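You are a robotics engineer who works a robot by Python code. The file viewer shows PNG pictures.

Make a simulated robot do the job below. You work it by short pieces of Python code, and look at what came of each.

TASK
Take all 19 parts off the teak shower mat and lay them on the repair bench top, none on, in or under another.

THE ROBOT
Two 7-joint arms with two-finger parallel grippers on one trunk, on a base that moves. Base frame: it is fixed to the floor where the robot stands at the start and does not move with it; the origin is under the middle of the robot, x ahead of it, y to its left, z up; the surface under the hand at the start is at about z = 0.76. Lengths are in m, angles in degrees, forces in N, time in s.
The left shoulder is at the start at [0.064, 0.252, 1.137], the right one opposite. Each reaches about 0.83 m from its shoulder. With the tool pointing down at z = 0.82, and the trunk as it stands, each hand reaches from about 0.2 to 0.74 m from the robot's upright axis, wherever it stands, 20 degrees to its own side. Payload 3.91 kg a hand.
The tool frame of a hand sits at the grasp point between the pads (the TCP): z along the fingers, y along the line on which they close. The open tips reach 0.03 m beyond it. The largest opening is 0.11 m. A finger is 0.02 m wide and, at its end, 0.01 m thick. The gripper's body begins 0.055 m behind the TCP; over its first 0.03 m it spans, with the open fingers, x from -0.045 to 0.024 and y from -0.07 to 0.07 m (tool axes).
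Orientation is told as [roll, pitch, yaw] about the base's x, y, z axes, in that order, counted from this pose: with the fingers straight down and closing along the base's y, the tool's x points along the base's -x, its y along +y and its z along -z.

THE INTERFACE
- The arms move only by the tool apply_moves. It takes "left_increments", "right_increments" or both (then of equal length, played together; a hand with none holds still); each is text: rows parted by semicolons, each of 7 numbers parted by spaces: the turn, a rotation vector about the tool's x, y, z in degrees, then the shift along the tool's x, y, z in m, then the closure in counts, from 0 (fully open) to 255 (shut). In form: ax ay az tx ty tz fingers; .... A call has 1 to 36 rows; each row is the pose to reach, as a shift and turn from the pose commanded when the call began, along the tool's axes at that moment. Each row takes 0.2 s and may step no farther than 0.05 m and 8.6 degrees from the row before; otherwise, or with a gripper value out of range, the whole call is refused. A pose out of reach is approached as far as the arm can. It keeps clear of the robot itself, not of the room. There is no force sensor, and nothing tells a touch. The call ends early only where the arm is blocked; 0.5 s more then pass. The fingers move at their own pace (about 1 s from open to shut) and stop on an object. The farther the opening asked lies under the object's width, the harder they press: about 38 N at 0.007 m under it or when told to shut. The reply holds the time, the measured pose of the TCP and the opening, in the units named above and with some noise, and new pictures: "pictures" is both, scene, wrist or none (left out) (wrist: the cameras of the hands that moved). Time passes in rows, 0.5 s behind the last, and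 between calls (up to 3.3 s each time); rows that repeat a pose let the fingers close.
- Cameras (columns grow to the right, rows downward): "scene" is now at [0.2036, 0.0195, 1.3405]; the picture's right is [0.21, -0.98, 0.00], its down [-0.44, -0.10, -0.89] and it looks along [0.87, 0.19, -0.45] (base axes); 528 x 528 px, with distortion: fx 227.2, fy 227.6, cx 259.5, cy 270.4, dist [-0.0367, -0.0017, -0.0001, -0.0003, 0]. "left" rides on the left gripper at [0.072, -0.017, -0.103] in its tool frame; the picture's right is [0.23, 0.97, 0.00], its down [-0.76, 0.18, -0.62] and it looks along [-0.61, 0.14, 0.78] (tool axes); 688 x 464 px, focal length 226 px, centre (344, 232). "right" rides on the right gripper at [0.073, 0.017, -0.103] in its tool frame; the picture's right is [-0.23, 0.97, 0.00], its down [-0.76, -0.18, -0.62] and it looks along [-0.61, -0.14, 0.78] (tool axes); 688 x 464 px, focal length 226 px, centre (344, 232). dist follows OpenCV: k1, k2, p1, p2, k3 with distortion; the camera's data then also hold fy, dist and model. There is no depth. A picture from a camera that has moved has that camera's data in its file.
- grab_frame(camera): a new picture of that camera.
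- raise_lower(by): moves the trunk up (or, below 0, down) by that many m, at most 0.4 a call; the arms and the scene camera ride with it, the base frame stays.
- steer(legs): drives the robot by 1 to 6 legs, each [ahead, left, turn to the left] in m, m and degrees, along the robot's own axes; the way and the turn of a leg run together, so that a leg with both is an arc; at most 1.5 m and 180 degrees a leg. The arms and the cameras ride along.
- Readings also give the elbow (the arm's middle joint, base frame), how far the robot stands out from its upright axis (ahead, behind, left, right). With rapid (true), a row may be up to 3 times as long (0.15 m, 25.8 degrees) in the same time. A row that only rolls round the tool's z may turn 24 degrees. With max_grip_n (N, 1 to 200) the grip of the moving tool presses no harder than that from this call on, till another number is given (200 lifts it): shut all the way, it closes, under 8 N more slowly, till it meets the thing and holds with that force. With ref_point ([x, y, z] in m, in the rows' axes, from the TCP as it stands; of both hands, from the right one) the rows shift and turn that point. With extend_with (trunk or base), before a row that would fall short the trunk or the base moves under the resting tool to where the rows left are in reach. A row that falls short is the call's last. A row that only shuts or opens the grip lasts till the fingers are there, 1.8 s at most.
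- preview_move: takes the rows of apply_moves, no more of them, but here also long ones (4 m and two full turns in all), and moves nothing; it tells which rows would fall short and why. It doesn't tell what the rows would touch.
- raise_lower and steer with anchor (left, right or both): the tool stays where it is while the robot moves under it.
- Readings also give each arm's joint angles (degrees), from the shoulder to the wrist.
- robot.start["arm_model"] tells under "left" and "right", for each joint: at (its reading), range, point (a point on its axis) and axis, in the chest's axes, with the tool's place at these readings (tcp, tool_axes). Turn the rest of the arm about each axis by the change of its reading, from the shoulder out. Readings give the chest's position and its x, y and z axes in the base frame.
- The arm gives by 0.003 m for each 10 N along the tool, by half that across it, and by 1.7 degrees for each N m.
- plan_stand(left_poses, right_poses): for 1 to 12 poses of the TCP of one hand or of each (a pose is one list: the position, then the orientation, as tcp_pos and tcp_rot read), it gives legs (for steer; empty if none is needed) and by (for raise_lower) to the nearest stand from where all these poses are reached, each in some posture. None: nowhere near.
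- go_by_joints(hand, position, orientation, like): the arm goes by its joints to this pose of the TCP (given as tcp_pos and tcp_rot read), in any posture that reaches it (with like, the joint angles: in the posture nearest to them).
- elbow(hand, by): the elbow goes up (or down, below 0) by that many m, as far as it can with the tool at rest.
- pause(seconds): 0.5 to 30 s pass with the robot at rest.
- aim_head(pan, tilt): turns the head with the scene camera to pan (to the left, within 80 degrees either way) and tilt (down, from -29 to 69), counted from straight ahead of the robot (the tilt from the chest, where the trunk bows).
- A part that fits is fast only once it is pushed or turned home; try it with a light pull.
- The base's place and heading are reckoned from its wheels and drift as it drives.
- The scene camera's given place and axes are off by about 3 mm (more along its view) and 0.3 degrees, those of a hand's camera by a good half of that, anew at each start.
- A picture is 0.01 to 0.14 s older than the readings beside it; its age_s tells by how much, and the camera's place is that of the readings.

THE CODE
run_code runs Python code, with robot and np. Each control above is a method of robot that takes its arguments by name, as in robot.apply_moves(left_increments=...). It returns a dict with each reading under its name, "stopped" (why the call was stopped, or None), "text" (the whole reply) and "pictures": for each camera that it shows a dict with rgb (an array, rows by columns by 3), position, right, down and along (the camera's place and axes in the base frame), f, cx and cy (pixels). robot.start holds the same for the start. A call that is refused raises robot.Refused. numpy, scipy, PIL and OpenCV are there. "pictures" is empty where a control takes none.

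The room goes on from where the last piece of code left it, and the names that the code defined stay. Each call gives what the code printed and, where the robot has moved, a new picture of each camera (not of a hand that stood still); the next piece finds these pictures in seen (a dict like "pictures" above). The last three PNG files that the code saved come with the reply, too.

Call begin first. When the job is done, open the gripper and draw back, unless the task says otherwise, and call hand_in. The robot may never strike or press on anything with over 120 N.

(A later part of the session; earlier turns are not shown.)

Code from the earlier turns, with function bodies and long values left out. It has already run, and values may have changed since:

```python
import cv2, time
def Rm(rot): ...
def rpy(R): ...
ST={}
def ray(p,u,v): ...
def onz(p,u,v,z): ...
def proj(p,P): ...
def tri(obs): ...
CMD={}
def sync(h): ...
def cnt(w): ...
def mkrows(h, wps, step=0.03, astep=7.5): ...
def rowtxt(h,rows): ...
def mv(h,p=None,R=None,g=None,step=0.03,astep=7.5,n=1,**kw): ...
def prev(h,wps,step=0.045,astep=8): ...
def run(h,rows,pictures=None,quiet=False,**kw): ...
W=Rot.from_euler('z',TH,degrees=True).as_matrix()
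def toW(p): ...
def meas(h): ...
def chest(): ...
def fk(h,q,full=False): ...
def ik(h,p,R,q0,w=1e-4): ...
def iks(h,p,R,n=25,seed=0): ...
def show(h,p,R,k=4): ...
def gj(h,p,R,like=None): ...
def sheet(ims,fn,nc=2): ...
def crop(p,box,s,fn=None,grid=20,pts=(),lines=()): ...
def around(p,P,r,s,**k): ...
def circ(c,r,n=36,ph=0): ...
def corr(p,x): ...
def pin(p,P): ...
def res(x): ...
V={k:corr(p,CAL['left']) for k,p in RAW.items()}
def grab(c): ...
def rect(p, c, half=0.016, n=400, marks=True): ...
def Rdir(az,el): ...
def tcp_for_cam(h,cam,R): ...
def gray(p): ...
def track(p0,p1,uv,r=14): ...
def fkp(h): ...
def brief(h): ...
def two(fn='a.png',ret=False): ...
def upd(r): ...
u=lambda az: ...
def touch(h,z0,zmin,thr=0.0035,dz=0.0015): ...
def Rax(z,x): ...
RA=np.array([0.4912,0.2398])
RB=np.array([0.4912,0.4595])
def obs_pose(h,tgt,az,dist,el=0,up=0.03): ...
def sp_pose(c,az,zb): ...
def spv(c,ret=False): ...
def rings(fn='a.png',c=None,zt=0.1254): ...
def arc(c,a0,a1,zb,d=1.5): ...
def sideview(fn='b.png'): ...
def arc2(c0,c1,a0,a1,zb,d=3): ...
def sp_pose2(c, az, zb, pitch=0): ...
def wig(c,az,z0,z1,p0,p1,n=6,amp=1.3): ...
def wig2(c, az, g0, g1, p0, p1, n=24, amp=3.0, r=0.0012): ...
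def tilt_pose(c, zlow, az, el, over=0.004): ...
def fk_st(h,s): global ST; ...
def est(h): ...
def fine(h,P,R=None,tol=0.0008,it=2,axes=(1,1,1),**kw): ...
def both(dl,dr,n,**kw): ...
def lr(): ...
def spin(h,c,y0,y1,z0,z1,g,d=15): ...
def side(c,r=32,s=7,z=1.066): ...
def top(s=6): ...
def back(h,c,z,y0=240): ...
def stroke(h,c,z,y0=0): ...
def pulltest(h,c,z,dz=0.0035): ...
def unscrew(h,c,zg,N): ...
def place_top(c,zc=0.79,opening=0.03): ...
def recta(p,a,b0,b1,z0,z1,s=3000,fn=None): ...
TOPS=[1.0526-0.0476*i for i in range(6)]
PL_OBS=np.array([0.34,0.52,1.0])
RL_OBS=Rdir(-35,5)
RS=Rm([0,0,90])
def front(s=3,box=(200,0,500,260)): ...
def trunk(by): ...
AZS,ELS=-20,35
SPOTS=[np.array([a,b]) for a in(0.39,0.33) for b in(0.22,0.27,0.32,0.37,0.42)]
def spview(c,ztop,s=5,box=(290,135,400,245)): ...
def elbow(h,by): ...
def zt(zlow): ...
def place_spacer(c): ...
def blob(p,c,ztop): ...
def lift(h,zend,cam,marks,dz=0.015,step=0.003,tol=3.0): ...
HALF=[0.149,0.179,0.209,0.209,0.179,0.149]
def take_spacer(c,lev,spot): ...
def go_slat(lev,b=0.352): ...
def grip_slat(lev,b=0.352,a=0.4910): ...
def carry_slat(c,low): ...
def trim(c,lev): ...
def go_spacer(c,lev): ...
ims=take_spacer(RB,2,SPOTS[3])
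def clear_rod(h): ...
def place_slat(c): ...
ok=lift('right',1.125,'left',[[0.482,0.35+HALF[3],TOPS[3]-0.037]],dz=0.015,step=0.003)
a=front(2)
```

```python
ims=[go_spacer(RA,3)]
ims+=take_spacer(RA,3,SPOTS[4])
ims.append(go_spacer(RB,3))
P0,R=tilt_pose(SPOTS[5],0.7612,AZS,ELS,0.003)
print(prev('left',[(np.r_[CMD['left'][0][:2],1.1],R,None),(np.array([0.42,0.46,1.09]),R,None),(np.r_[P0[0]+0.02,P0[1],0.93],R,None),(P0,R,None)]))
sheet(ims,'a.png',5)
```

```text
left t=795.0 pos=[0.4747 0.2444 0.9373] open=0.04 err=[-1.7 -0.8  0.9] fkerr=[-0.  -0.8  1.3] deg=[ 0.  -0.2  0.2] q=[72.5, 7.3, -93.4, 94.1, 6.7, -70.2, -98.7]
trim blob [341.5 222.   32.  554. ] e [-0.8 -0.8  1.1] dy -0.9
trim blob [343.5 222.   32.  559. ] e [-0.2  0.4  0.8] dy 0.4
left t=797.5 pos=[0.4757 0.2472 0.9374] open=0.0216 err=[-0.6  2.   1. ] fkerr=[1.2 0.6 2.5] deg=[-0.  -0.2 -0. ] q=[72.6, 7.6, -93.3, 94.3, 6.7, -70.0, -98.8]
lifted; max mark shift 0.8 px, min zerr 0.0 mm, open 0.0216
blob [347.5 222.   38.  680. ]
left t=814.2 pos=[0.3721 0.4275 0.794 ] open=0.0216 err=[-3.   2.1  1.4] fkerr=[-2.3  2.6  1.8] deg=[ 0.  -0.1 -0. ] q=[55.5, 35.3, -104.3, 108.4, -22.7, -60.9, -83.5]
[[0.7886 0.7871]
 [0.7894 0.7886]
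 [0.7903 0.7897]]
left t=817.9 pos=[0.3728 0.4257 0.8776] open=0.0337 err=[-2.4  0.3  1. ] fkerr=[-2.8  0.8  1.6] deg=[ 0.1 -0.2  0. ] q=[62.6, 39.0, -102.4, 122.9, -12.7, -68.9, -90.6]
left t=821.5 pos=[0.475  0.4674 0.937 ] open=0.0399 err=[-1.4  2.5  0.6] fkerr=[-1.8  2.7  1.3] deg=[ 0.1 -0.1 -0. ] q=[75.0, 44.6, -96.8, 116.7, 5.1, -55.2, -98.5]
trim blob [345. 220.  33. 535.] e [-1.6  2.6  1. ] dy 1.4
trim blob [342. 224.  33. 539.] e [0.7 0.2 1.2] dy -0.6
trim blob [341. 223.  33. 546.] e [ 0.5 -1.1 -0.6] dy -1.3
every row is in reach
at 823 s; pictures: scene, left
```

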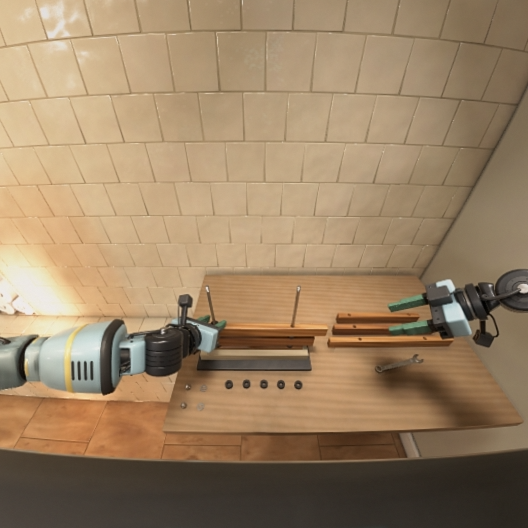

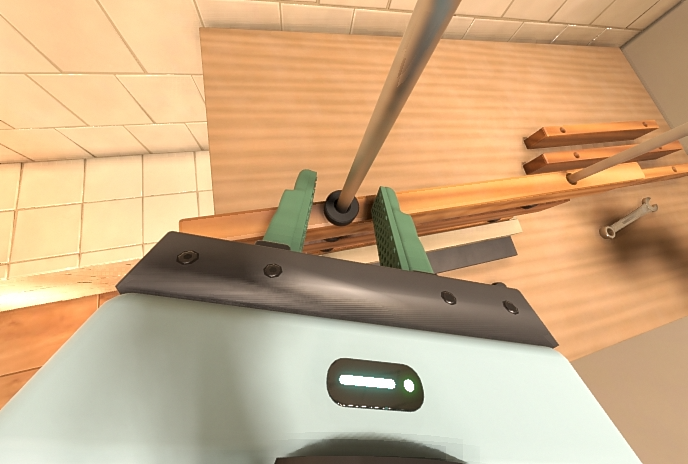

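```python
def place_spacer(c):
    P0,R=tilt_pose(c,0.7612,AZS,ELS,0.003)
    Pn=CMD['left'][0]
    run('left',mkrows('left',[(Pn+[-0.055,0,-0.01],R,None),(np.r_[P0[0]+0.02,P0[1],0.93],R,None),(P0+[0,0,0.03],R,None)],0.025),quiet=True)
    assert 0.019<ST['left_opening']<0.024
    mv('left',P0+[0,0,0.008],step=0.006)
    P=CMD['left'][0].copy(); P[2]=est('left')[2]; CMD['left']=(P,CMD['left'][1])
    mv('left',P0+[0,0,0.004],step=0.002,quiet=True)
    touch('left',P0[2]+0.002,P0[2]-0.007,thr=0.0024)
    ims=[spview(c,0.76,4)]
    mv('left',CMD['left'][0]+[0,0,0.001],g=cnt(0.034),quiet=True)
    mv('left',P0+np.r_[-0.005*u(AZS),0.03],step=0.008,quiet=True)
    ims+=[spview(c,0.76,4)]
    mv('left',P0+[0.0,0,0.09],step=0.025)
    return ims
CMD['left']=(CMD['left'][0]+Rdir(AZS,ELS)[:,1]*0.0007,CMD['left'][1]); mv('left',tilt_pose(RB,TOPS[3]+0.0012,AZS,ELS,0.003)[0],n=2)
ims=take_spacer(RB,3,SPOTS[5]); sheet(ims,'a.png',3)
```

```text
left t=823.6 pos=[0.4771 0.465  0.9362] open=0.0399 err=[ 0.8  0.1 -0.2] fkerr=[ 0.6  0.2 -0. ] deg=[ 0.1 -0.2  0. ] q=[74.9, 44.0, -96.7, 116.0, 5.1, -55.1, -98.5]
left t=825.8 pos=[0.477  0.4649 0.9361] open=0.0218 err=[ 0.7  0.  -0.3] fkerr=[ 0.7  1.1 -0.1] deg=[ 0.1 -0.1 -0. ] q=[74.9, 44.1, -96.7, 116.0, 5.1, -55.1, -98.5]
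lifted; max mark shift 0.5 px, min zerr 0.0 mm, open 0.0219
blob [343.5 222.   30.  593. ]
left t=843.8 pos=[0.3159 0.2266 0.7948] open=0.0219 err=[0.8 1.2 0.2] fkerr=[-0.1  1.8  1.3] deg=[ 0.  -0.1 -0.2] q=[59.3, -0.8, -115.6, 91.4, -11.2, -79.5, -76.2]
[[0.7886 0.7871 0.7856 0.7841 0.7826]
 [0.7894 0.787  0.7869 0.7868 0.7867]
 [0.7884 0.7865 0.7867 0.7857 0.7854]]
left t=850.0 pos=[0.3143 0.2258 0.8767] open=0.0339 err=[-0.8  0.4  0.1] fkerr=[-0.4 -1.4  0.1] deg=[-0.  -0.1 -0. ] q=[65.5, 0.5, -110.4, 104.8, -4.7, -88.7, -81.7]
at 850 s; pictures: scene, left, a.png
```

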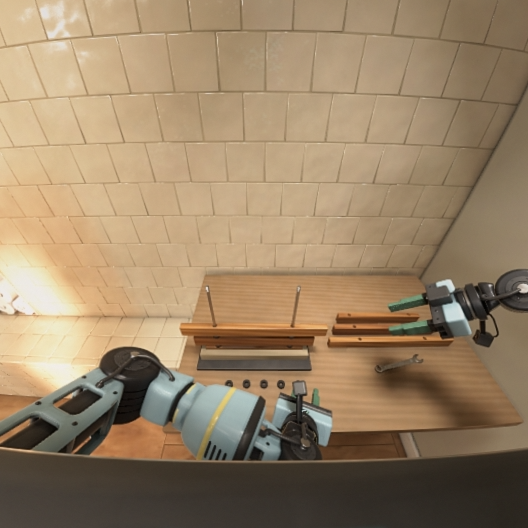

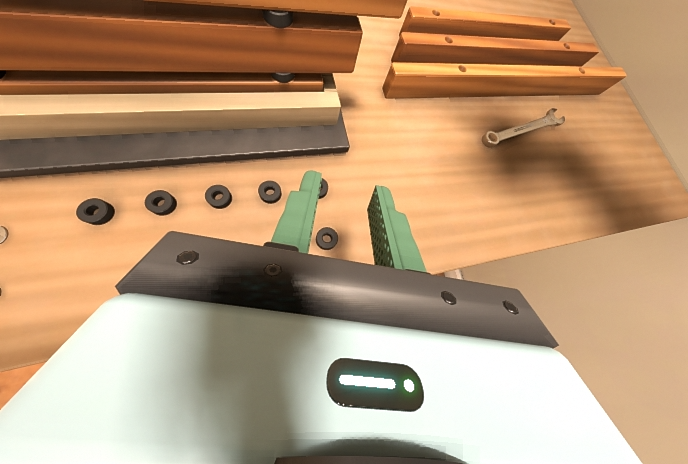

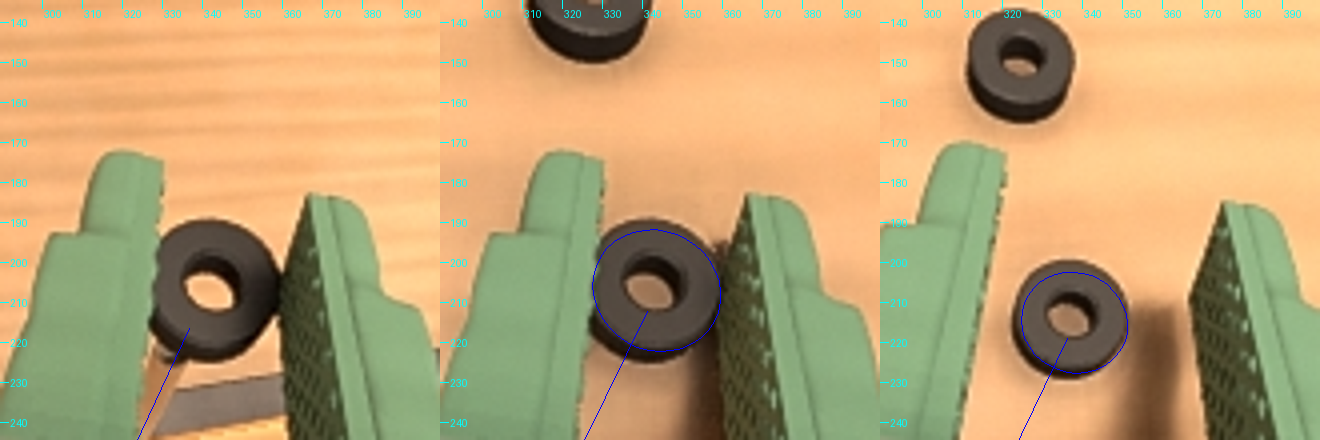

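```python
im=go_slat(3,0.368); clear_rod('right')
q,e=ik('right',np.array([0.491,0.368,TOPS[3]-0.002]),RS,ST['right_joint angles'])
def clear_q(h,q):
    o=list(ST[h+'_joint angles']); ST[h+'_joint angles']=list(q); clear_rod(h); ST[h+'_joint angles']=o
clear_q('right',q)
q,e=ik('right',np.array([0.491,0.368,TOPS[4]-0.002]),RS,q); clear_q('right',q)
sheet([im,front(2)],'a.png')
```

```text
left t=853.3 pos=[0.3415 0.523  0.9991] open=0.0339 err=[ 1.5  3.  -0.9] fkerr=[ 1.2  1.1 -0.4] deg=[-0.2  0.1 -0.3] q=[79.8, 68.0, -124.1, 135.7, -66.0, -50.6, -58.0]
right t=860.9 pos=[0.49   0.3669 0.954 ] open=0.0446 err=[-1.2 -1.1  2.2] fkerr=[-2.3 -2.3  2.6] deg=[-0.  -0.1 -0.1] q=[88.6, 1.9, -89.0, 65.7, -101.6, 85.4, 154.3]
forearm axis to rod [0.112 0.098]
forearm axis to rod [0.123 0.   ]
forearm axis to rod [0.088 0.099]
forearm axis to rod [0.097 0.   ]
forearm axis to rod [0.077 0.103]
forearm axis to rod [0.092 0.   ]
at 861 s; pictures: scene, right, left, a.png
```

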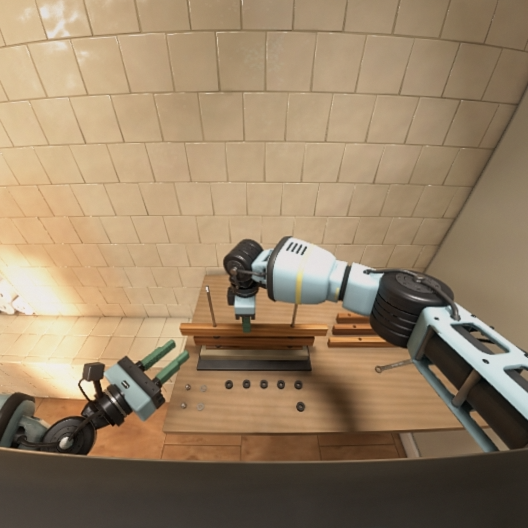

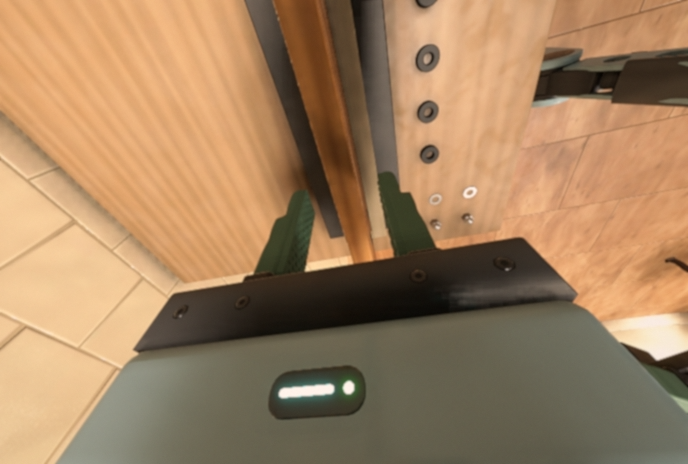

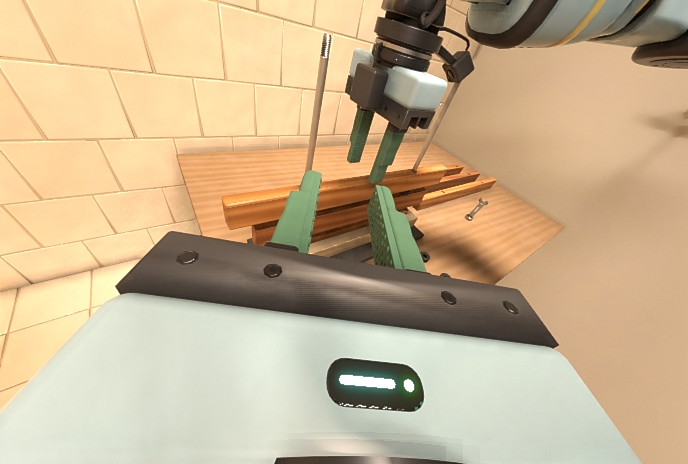

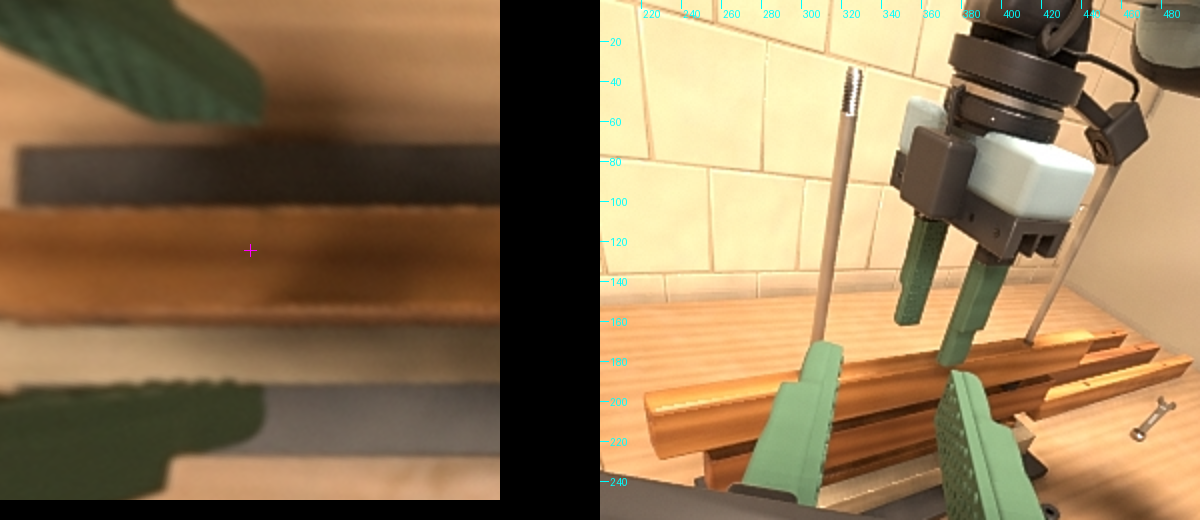

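```python
grip_slat(3,0.368); clear_rod('right')
def armview():
    pts=fk('right',ST['right_joint angles'],True)[2]; w,e=pts[5],pts[3]; d=(e-w)/np.linalg.norm(e-w)
    e1=np.cross(d,[0,0,1]);e1/=np.linalg.norm(e1);e2=np.cross(d,e1); t=np.linspace(0,2*np.pi,40)
    L=[w+s*d+0.06*(np.outer(np.cos(t),e1)+np.outer(np.sin(t),e2)) for s in(0.07,0.10,0.14)]+[[np.r_[RA,0.9],np.r_[RA,1.0655]]]
    return [crop(grab('left'),(380,0,688,200),3,lines=L),crop(grab('scene'),(200,230,400,380),4,lines=L)]
ims=armview()
def lift_slat(lev):
    ok=lift('right',1.0,'left',[[0.4912,0.4595,1.061]],dz=0.012,step=0.003,tol=4); assert ok
    ok=lift('right',1.125,'left',[[0.4912,0.4595,0.97]],dz=0.015,step=0.003,tol=99); assert ok
ok=lift('right',1.0,'left',[[0.4912,0.4595,1.061]],dz=0.012,step=0.003,tol=4); assert ok
ok=lift('right',1.125,'left',[[0.482,0.35+HALF[4],TOPS[4]]],dz=0.015,step=0.003); assert ok
sheet(ims+[front(2)],'a.png')
```

```text
right t=862.2 pos=[0.4899 0.3658 0.9086] open=0.0446 err=[-1.1 -2.2  0.8] fkerr=[-1.8 -2.7  1.7] deg=[-0.  -0.1 -0.1] q=[84.8, 0.7, -91.0, 61.9, -103.9, 81.3, 152.5]
right t=863.7 pos=[0.49   0.3656 0.9085] open=0.0197 err=[-1.  -2.4  0.7] fkerr=[-1.5 -3.   1.7] deg=[-0.  -0.1 -0.1] q=[84.8, 0.7, -91.0, 61.9, -104.0, 81.3, 152.5]
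forearm axis to rod [0.087 0.096]
forearm axis to rod [0.101 0.   ]
lifted; max mark shift 0.6 px, min zerr 0.0 mm, open 0.0197
STOP z 1.105 err [-0.9 -0.3  2.5] open 0.0197 marks [-8.8  3. ]
Traceback (most recent call last):
  File "code101", line 13, in <module>
    ok=lift('right',1.125,'left',[[0.482,0.35+HALF[4],TOPS[4]]],dz=0.015,step=0.003); assert ok
                                                                                             ^^
AssertionError
at 882 s; pictures: scene, right
```

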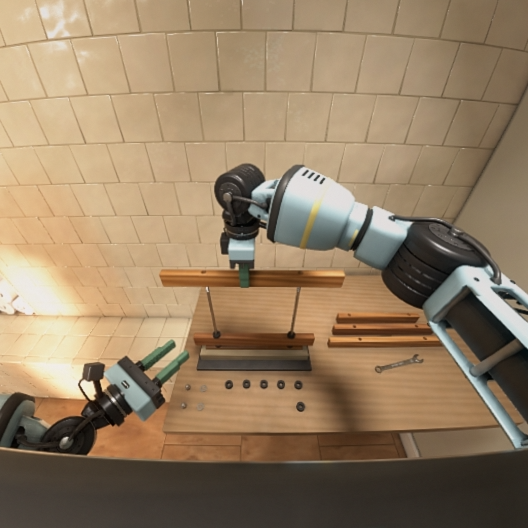

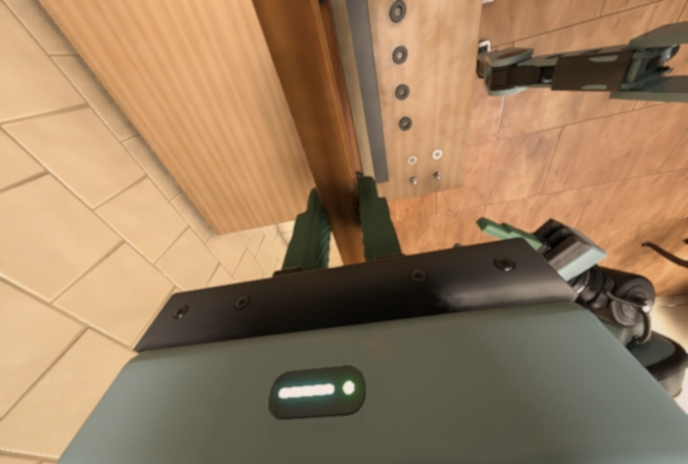

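```python
sheet([crop(V['m0'],(200,0,500,260),3),crop(V['m1'],(200,0,500,260),3)],'a.png'); sheet(ims,'b.png')
```

```text
at 882 s; pictures: a.png, b.png
```

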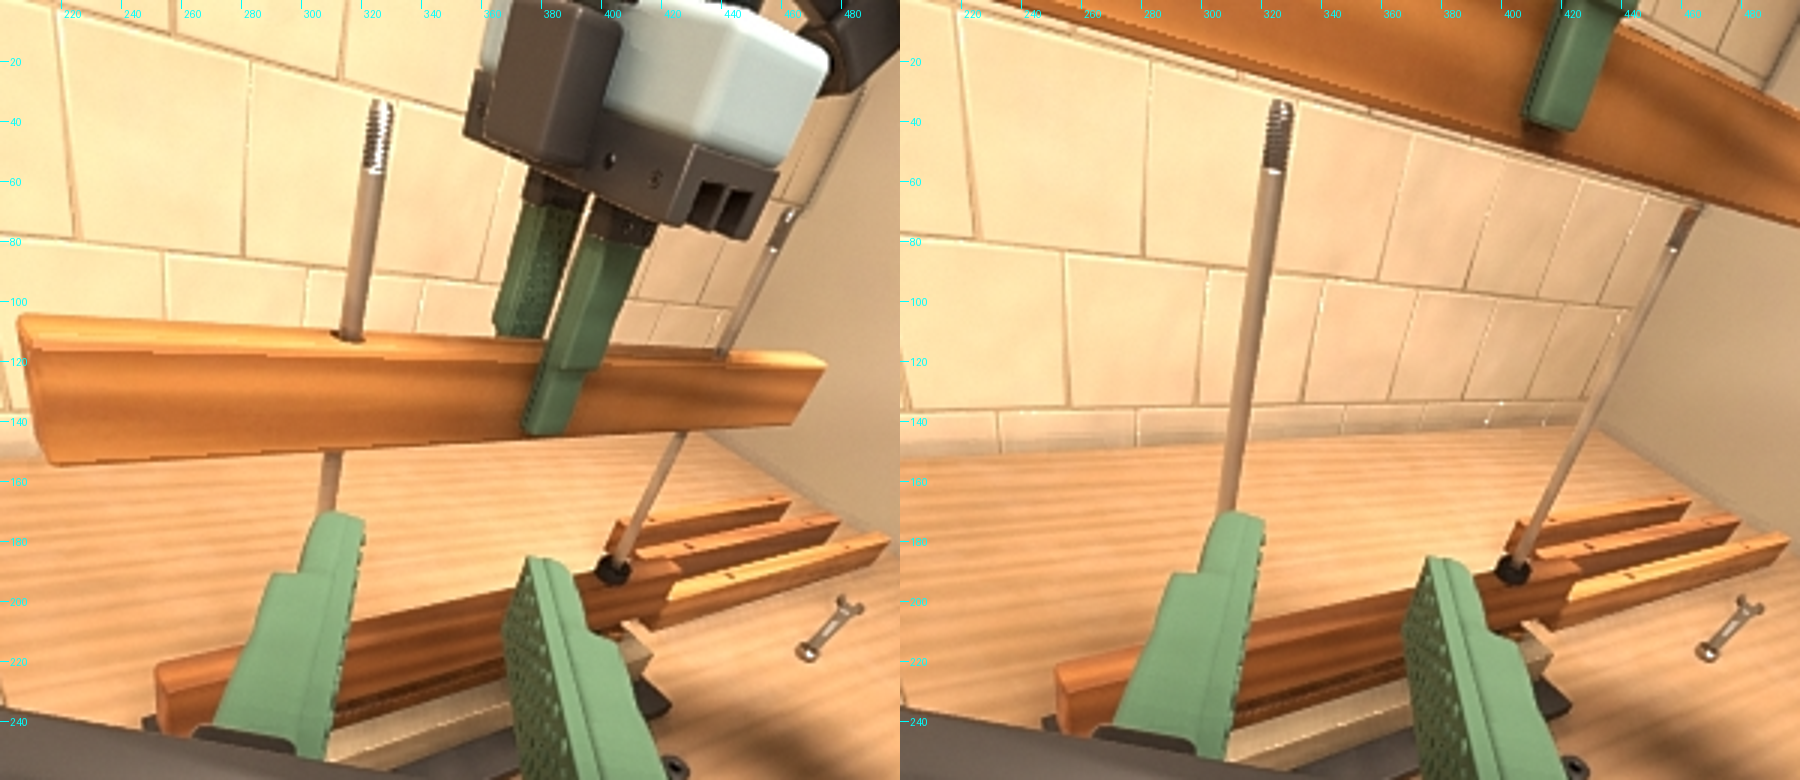

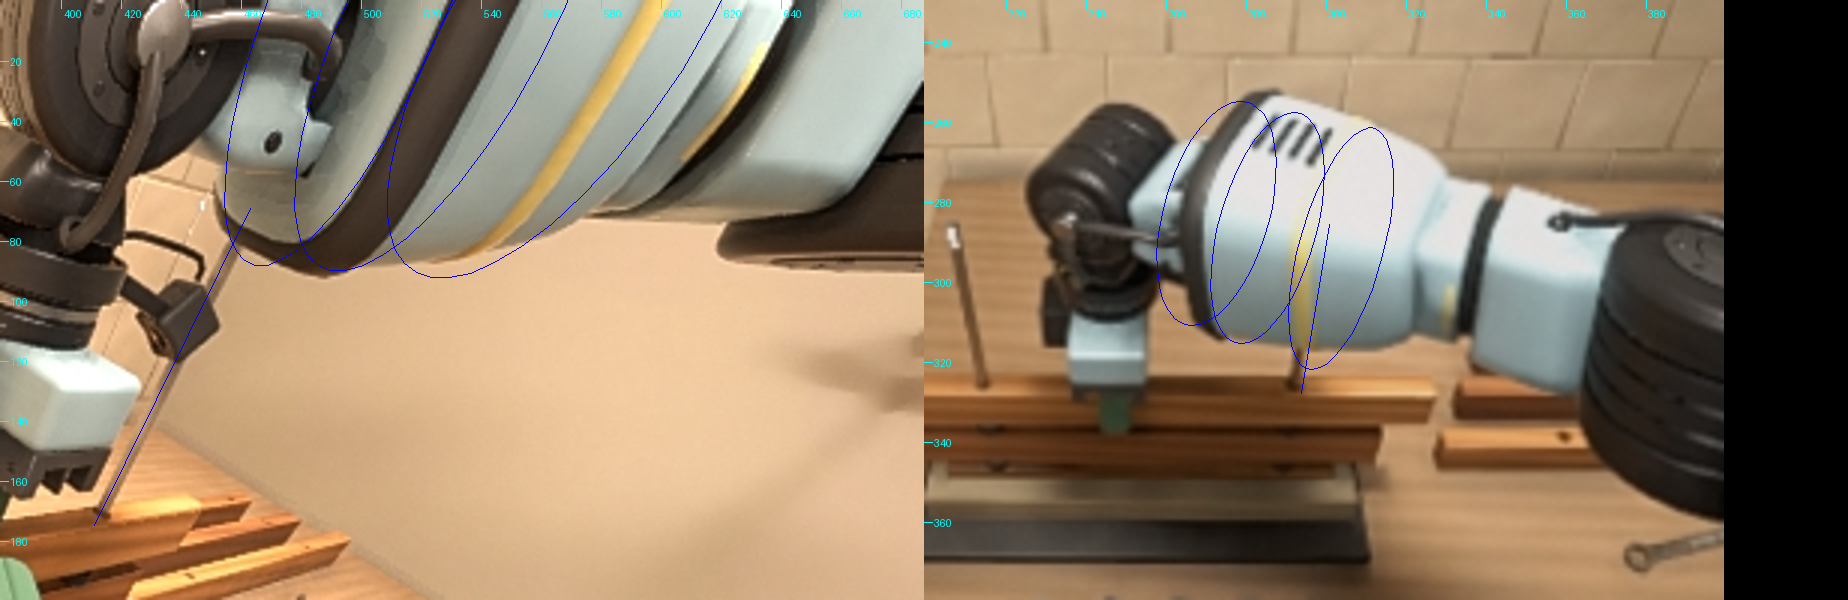

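```python
mv('right',np.r_[CMD['right'][0][:2],1.125],step=0.008)
carry_slat(np.array([0.385,-0.09]),False).save('a.png')
def track(p0,p1,uv,r=14):
    a=gray(p0);b=gray(p1); u0,v0=int(round(uv[0])),int(round(uv[1])); S=9
    T=a[max(v0-r,0):v0+r+1,u0-r:u0+r+1]; y0=max(v0-r-S,0); I=b[y0:v0+r+S+1,u0-r-S:u0+r+S+1]
    m=cv2.matchTemplate(I,T,cv2.TM_CCOEFF_NORMED); _,mx,_,(x,y)=cv2.minMaxLoc(m)
    return np.array(uv)+[x-S,y+y0-max(v0-r,0)]
```

```text
right t=882.8 pos=[0.4887 0.3671 1.1255] open=0.0197 err=[-2.3 -0.9  0.5] fkerr=[-2.  -2.3  2.1] deg=[-0.  -0.1 -0.1] q=[103.2, 2.0, -80.0, 67.6, -91.9, 100.0, 155.7]
right t=886.9 pos=[ 0.4895 -0.0737  1.1251] open=0.0197 err=[-0.5 -3.7  0.1] fkerr=[-0.4 -3.5  0.4] deg=[-0.  -0.1 -0.1] q=[99.3, 57.4, -76.0, 83.8, -92.1, 102.5, 116.2]
left t=889.8 pos=[0.4013 0.3663 1.0503] open=0.0339 err=[ 1.3 -3.7  0.3] fkerr=[ 1.  -3.1 -1.2] deg=[-0.1  0.4  0.2] q=[97.5, 27.7, -104.9, 132.2, 20.8, -81.0, -83.7]
right t=894.0 pos=[ 0.3842 -0.0893  0.813 ] open=0.0197 err=[-0.8  0.7  1. ] fkerr=[-0.2  0.3  0.9] deg=[-0.1 -0.1  0. ] q=[68.8, 65.4, -90.5, 93.0, -106.5, 61.4, 122.0]
[[0.8005 0.799  0.7975 0.796  0.7945]
 [0.8019 0.8007 0.798  0.798  0.798 ]
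 [0.8012 0.8005 0.7976 0.7984 0.7982]]
right t=897.9 pos=[ 0.3847 -0.0895  0.7961] open=0.0316 err=[-0.3  0.5  0.6] fkerr=[ 0.8 -0.   1.2] deg=[-0.  -0.  -0.1] q=[67.2, 63.9, -90.7, 90.2, -106.6, 59.5, 121.0]
right t=899.7 pos=[ 0.3849 -0.0904  0.8706] open=0.0316 err=[-0.1 -0.4  0.6] fkerr=[0.8 0.5 0.8] deg=[-0.  -0.  -0.1] q=[72.4, 69.8, -86.8, 99.5, -104.2, 68.5, 122.1]
right t=903.0 pos=[0.4088 0.0208 1.0498] open=0.0599 err=[-1.2  0.8 -0.2] fkerr=[-1.6  1.6  1.4] deg=[ 0.  -0.2 -0. ] q=[72.7, 81.4, -70.7, 112.2, -60.0, 48.2, 126.1]
at 903 s; pictures: scene, right, left, a.png
```

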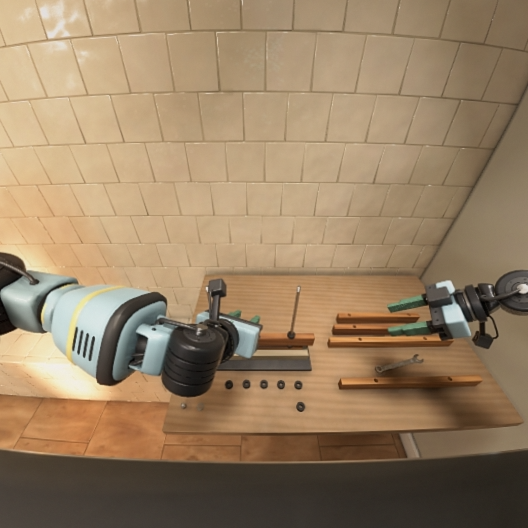

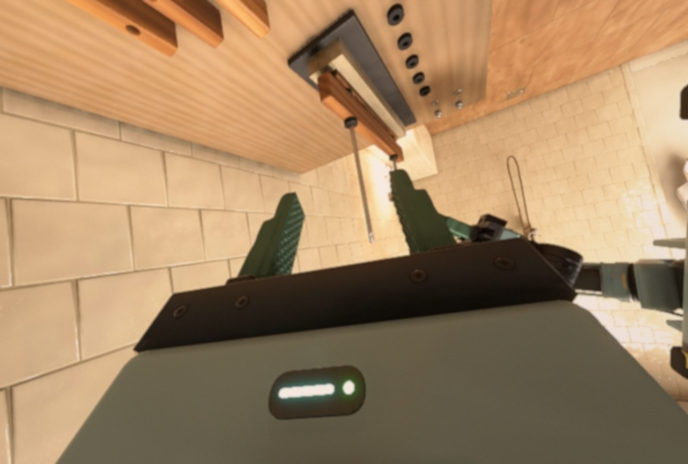

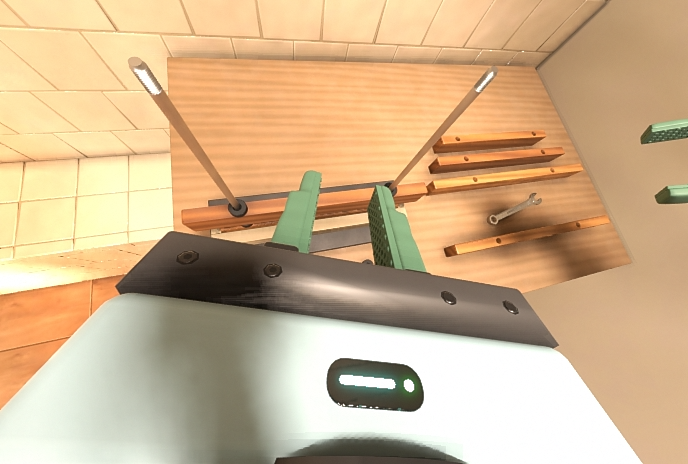

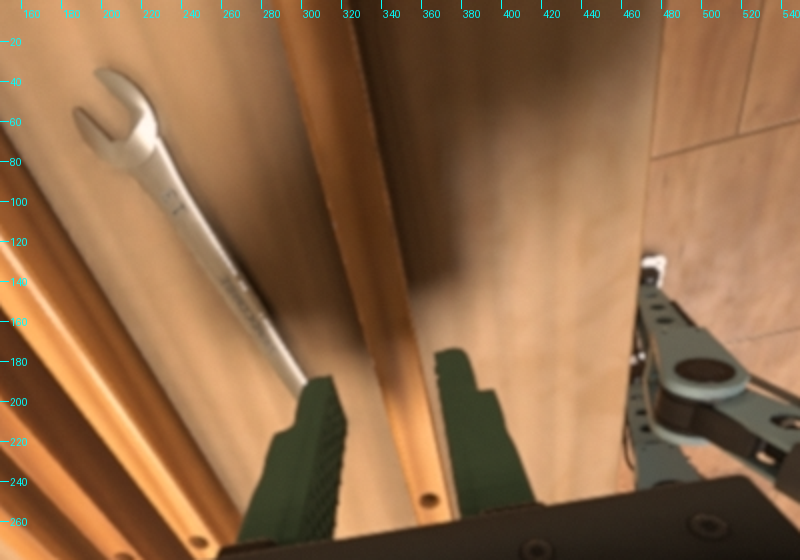

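```python
def take_spacer(c,lev,spot):
    mv('left',g=cnt(0.029),quiet=True); mv('left',g=255,max_grip_n=12)
    assert 0.020<ST['left_opening']<0.0235
    if c is RA: ok=lift('left',zt(1.078),'right',[[0.4912,0.35-HALF[lev],TOPS[lev]-0.004]],dz=0.014,step=0.0035,tol=3.5)
    else: ok=lift('left',zt(1.078),'scene',[[0.4912,0.2398,1.06]],dz=0.014,step=0.0035,tol=2.5)
    assert ok
    im=spview(c,TOPS[lev],4)
    return [im]+place_spacer(spot)
ims=[go_spacer(RA,4)]
ims+=take_spacer(RA,4,SPOTS[6])
sheet(ims,'a.png',4)
go_spacer(RB,4).save('b.png')
```

```text
left t=907.2 pos=[0.4773 0.2448 0.8881] open=0.0403 err=[ 1.  -0.4 -0.7] fkerr=[ 0.3  0.3 -1.1] deg=[-0.   0.2 -0.1] q=[80.8, 3.3, -110.9, 87.7, 8.9, -63.6, -81.3]
trim blob [342.5 224.   32.  626. ] e [ 0.6 -0.  -0.9] dy -0.3
left t=909.4 pos=[0.4774 0.2443 0.8893] open=0.0216 err=[ 1.1 -0.9  0.5] fkerr=[0.5 0.1 0.3] deg=[-0.   0.2 -0.1] q=[80.9, 3.3, -110.8, 87.8, 9.0, -63.7, -81.3]
lifted; max mark shift 0.0 px, min zerr -1.1 mm, open 0.0216
left t=932.3 pos=[0.3149 0.2764 0.7944] open=0.0216 err=[-0.2  0.9 -0.2] fkerr=[0.4 1.  0.4] deg=[0.  0.2 0. ] q=[70.1, 1.0, -128.0, 99.2, -6.0, -82.0, -63.0]
[[0.7886 0.7871 0.7856]
 [0.788  0.788  0.788 ]
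 [0.7889 0.7889 0.7883]]
left t=937.6 pos=[0.3156 0.2752 0.8781] open=0.0339 err=[ 0.5 -0.2  1.5] fkerr=[1.  1.2 2.1] deg=[-0.  -0.1  0.1] q=[76.2, 4.1, -120.8, 113.1, -0.5, -89.7, -69.7]
left t=942.3 pos=[0.4775 0.4648 0.8886] open=0.0398 err=[ 1.2 -0.1 -0.2] fkerr=[ 0.8 -0.4  0.1] deg=[-0.1 -0.1  0. ] q=[88.0, 36.6, -121.2, 109.7, -4.1, -52.4, -74.6]
trim blob [341. 224.  33. 603.] e [ 1.  -0.2 -0.1] dy -1.3
trim blob [339.5 224.   38.  720. ] e [1.3 0.8 0.8] dy 1.2
trim blob [342. 224.  33. 577.] e [0.6 0.1 1.5] dy -0.6
at 944 s; pictures: scene, left, a.png, b.png
```

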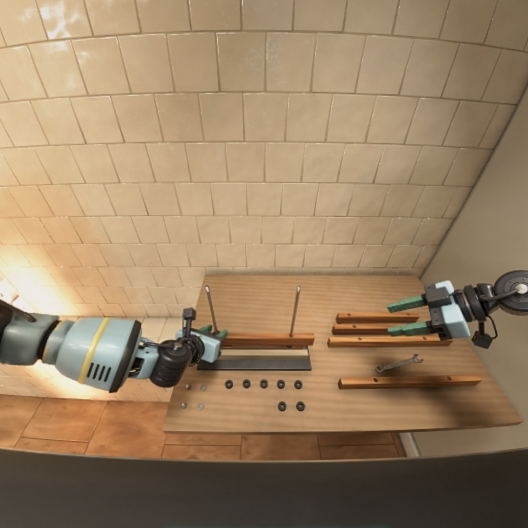

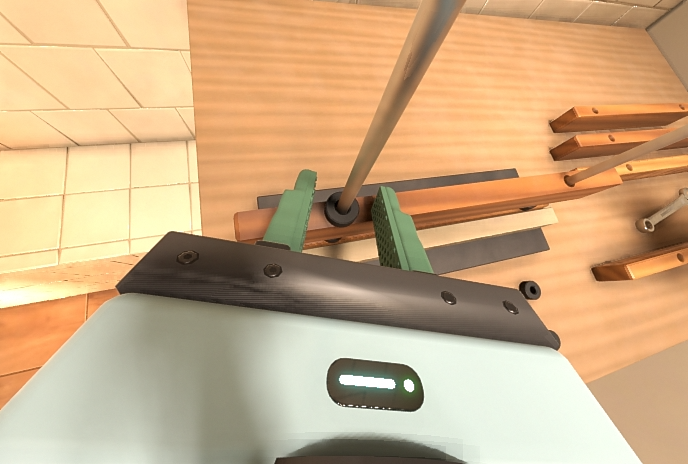

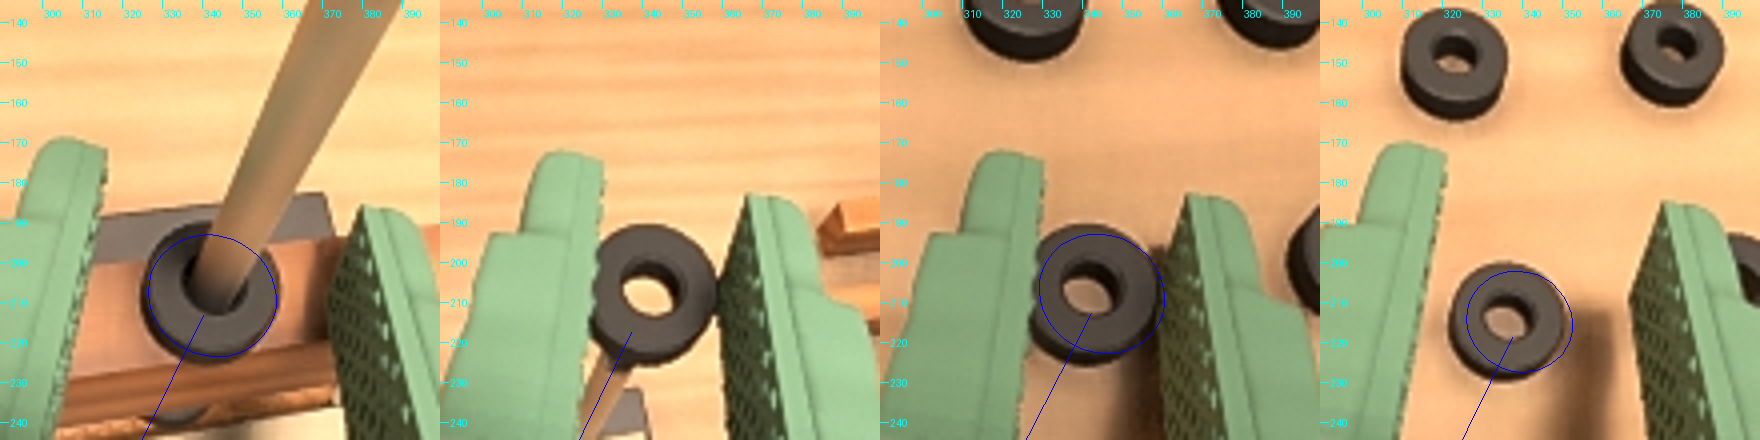

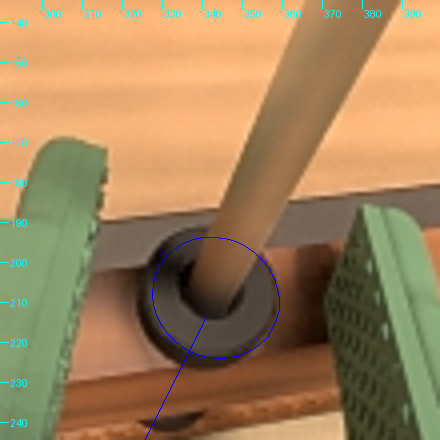

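```python
ims=take_spacer(RB,4,SPOTS[7]); sheet(ims,'a.png',3)
mv('left',[0.37,0.38,0.95],Rdir(AZS,ELS))
print(W.T@ST['left_elbow']); elbow('left',-0.09)
```

```text
left t=945.6 pos=[0.4766 0.4647 0.89  ] open=0.0219 err=[ 0.3 -0.2  1.2] fkerr=[1.  0.3 1.5] deg=[-0.1 -0.3  0.1] q=[88.1, 36.8, -121.1, 109.9, -4.0, -52.4, -74.7]
lifted; max mark shift 1.0 px, min zerr -0.6 mm, open 0.0218
left t=969.1 pos=[0.3156 0.3249 0.7963] open=0.0218 err=[ 0.5 -0.5  1.7] fkerr=[ 0.5 -1.6  0.5] deg=[-0.1 -0.2 -0. ] q=[68.4, 10.6, -126.7, 105.5, -12.6, -81.4, -65.6]
[[0.7886 0.7871 0.7856]
 [0.7892 0.789  0.7888]
 [0.7889 0.7881 0.7895]]
left t=974.0 pos=[0.3162 0.3253 0.8785] open=0.0339 err=[ 1.1 -0.2  1.9] fkerr=[ 2.1 -1.1  1.5] deg=[-0.2 -0.   0.2] q=[75.0, 13.6, -121.0, 119.6, -5.9, -88.4, -71.7]
left t=975.3 pos=[0.3722 0.3807 0.9508] open=0.0339 err=[2.2 0.7 0.8] fkerr=[ 2.  -1.4  1.5] deg=[-0.2 -0.   0.2] q=[88.1, 26.3, -117.4, 129.2, 2.8, -80.8, -75.6]
[0.3017 0.7159 1.1645]
[]
left t=976.6 pos=[0.3722 0.3808 0.9508] open=0.0339 err=[2.2 0.8 0.8] fkerr=[ 1.8 -1.2  1.3] deg=[-0.2 -0.   0.1] q=[68.4, 31.8, -97.5, 129.3, -1.8, -81.1, -95.1] [0.2542 0.7386 1.081 ]
at 977 s; pictures: scene, left, a.png
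```

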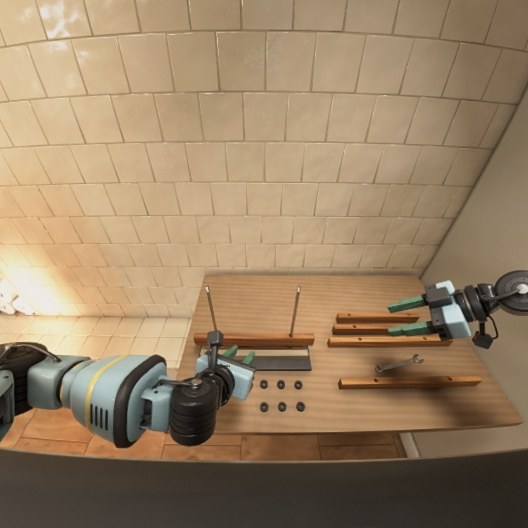

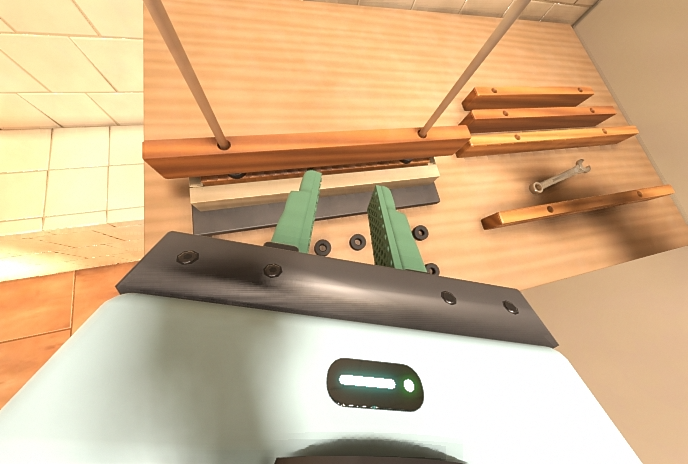

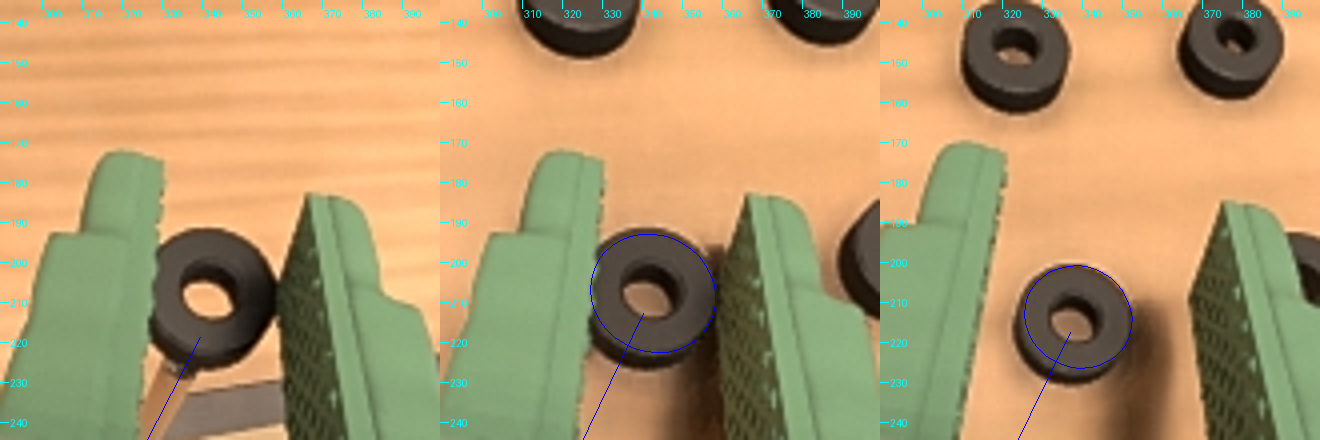

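```python
mv('left',[0.36,0.44,0.98],Rdir(-25,25),quiet=True); mv('left',PL_OBS,RL_OBS)
mv('right',[0.46,0.06,1.13],RS,cnt(0.045),quiet=True)
mv('right',[0.4912,0.376,1.13],RS,quiet=True)
mv('right',[0.4912,0.376,0.97],step=0.015)
print(W.T@ST['right_elbow']); elbow('right',0.045)
q=ST['right_joint angles']
for z in(0.93,0.89,0.86):
    q,e=ik('right',np.array([0.491,0.376,z]),RS,q); print(z,np.round(q)); clear_q('right',q)
```

```text
left t=978.9 pos=[0.3394 0.5229 1.001 ] open=0.0339 err=[-0.6  2.9  1. ] fkerr=[-0.7  1.5  0.1] deg=[ 0.2  0.2 -0. ] q=[57.2, 71.5, -98.6, 136.4, -64.8, -42.4, -64.0]
right t=986.3 pos=[0.4894 0.3779 0.9704] open=0.0445 err=[-1.8  1.9  0.4] fkerr=[-2.   1.6  1.8] deg=[-0.  -0.  -0.1] q=[90.9, 0.3, -89.9, 64.7, -99.1, 85.7, 154.7]
[0.332  0.1159 1.1901]
[]
right t=987.3 pos=[0.4894 0.3774 0.9689] open=0.0445 err=[-1.8  1.4 -1.1] fkerr=[-2.5  0.9  0.2] deg=[-0.  -0.  -0.1] q=[100.1, -0.9, -105.6, 64.8, -84.0, 75.6, 155.1] [0.3352 0.1215 1.235 ]
0.93 [  96.   -2. -107.   61.  -86.   73.  154.]
forearm axis to rod [0.113 0.094]
forearm axis to rod [0.1 0. ]
0.89 [  92.   -4. -109.   57.  -87.   70.  152.]
forearm axis to rod [0.093 0.101]
forearm axis to rod [0.085 0.   ]
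0.86 [  89.   -6. -110.   52.  -88.   68.  150.]
forearm axis to rod [0.085 0.107]
forearm axis to rod [0.084 0.   ]
at 987 s; pictures: scene, right, left
```

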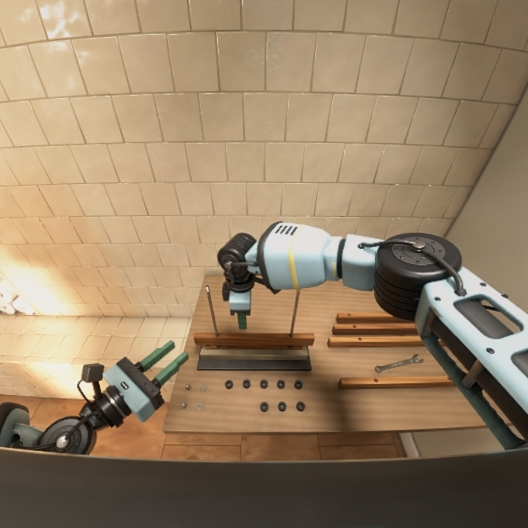

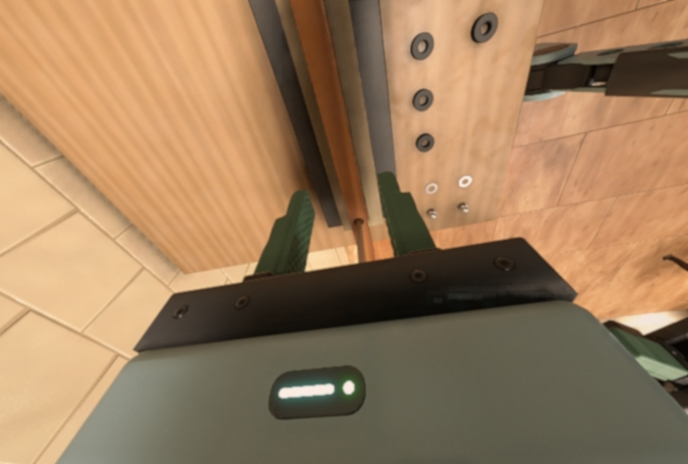

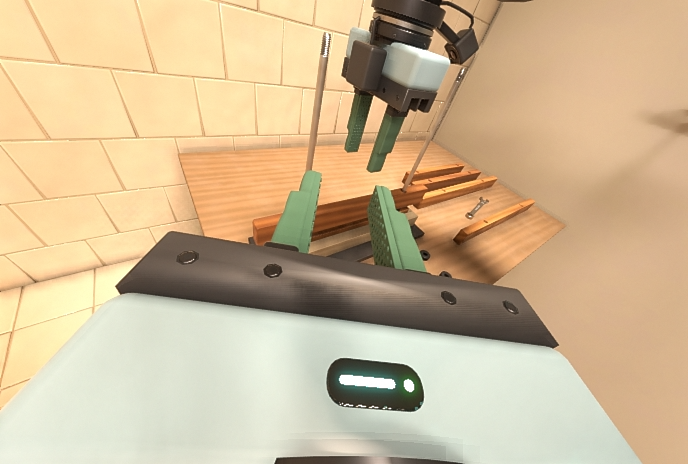

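```python
mv('right',[0.4912,0.376,0.93],step=0.015); clear_rod('right')
mv('right',[0.4912,0.376,0.895],step=0.012); clear_rod('right')
print(ST['right_joint angles'])
```

```text
right t=988.4 pos=[0.4913 0.3767 0.93  ] open=0.0445 err=[ 0.1  0.7 -0. ] fkerr=[-0.1 -0.5  1.2] deg=[-0.  -0.  -0.1] q=[96.2, -2.1, -107.3, 61.4, -86.0, 72.8, 153.6]
forearm axis to rod [0.113 0.094]
forearm axis to rod [0.101 0.   ]
right t=989.4 pos=[0.4914 0.3776 0.8966] open=0.0445 err=[0.2 1.6 1.6] fkerr=[0.3 1.4 2. ] deg=[-0.  -0.  -0.1] q=[92.5, -3.8, -108.5, 57.2, -87.3, 70.4, 151.9]
forearm axis to rod [0.096 0.101]
forearm axis to rod [0.085 0.   ]
[92.5, -3.8, -108.5, 57.2, -87.3, 70.4, 151.9]
at 989 s; pictures: scene, right
```

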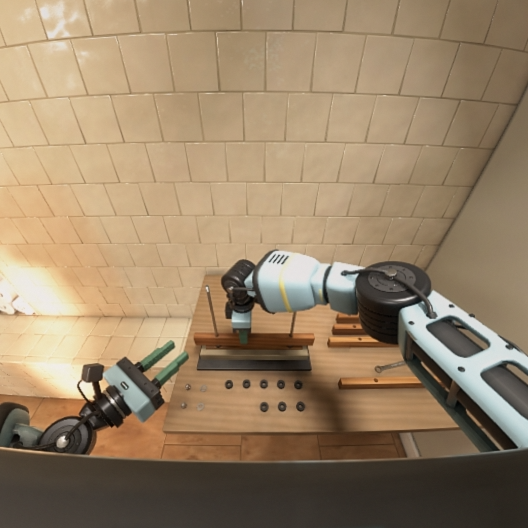

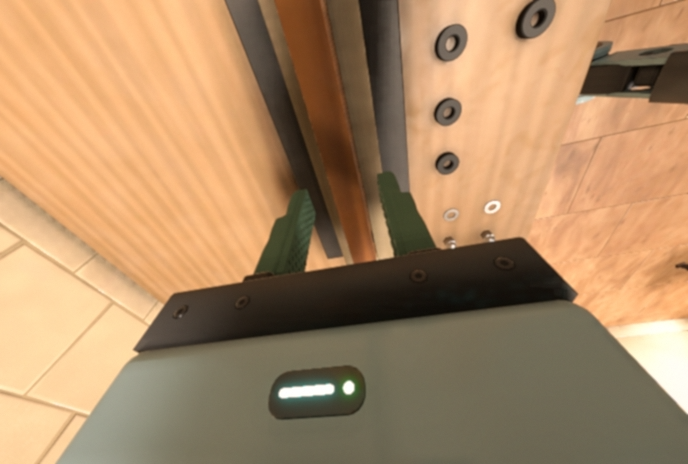

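```python
p=grab('left'); s=grab('scene')
from PIL import Image
Image.fromarray(p['rgb']).resize((1376,928)).save('/tmp/l.png')
Image.fromarray(s['rgb'][220:420,160:400]).resize((960,800),Image.LANCZOS).save('/tmp/s.png')
print(est('right')-CMD['right'][0])
```

```text
[0.0003 0.0015 0.0018]
at 989 s; pictures: l.png, s.png
```

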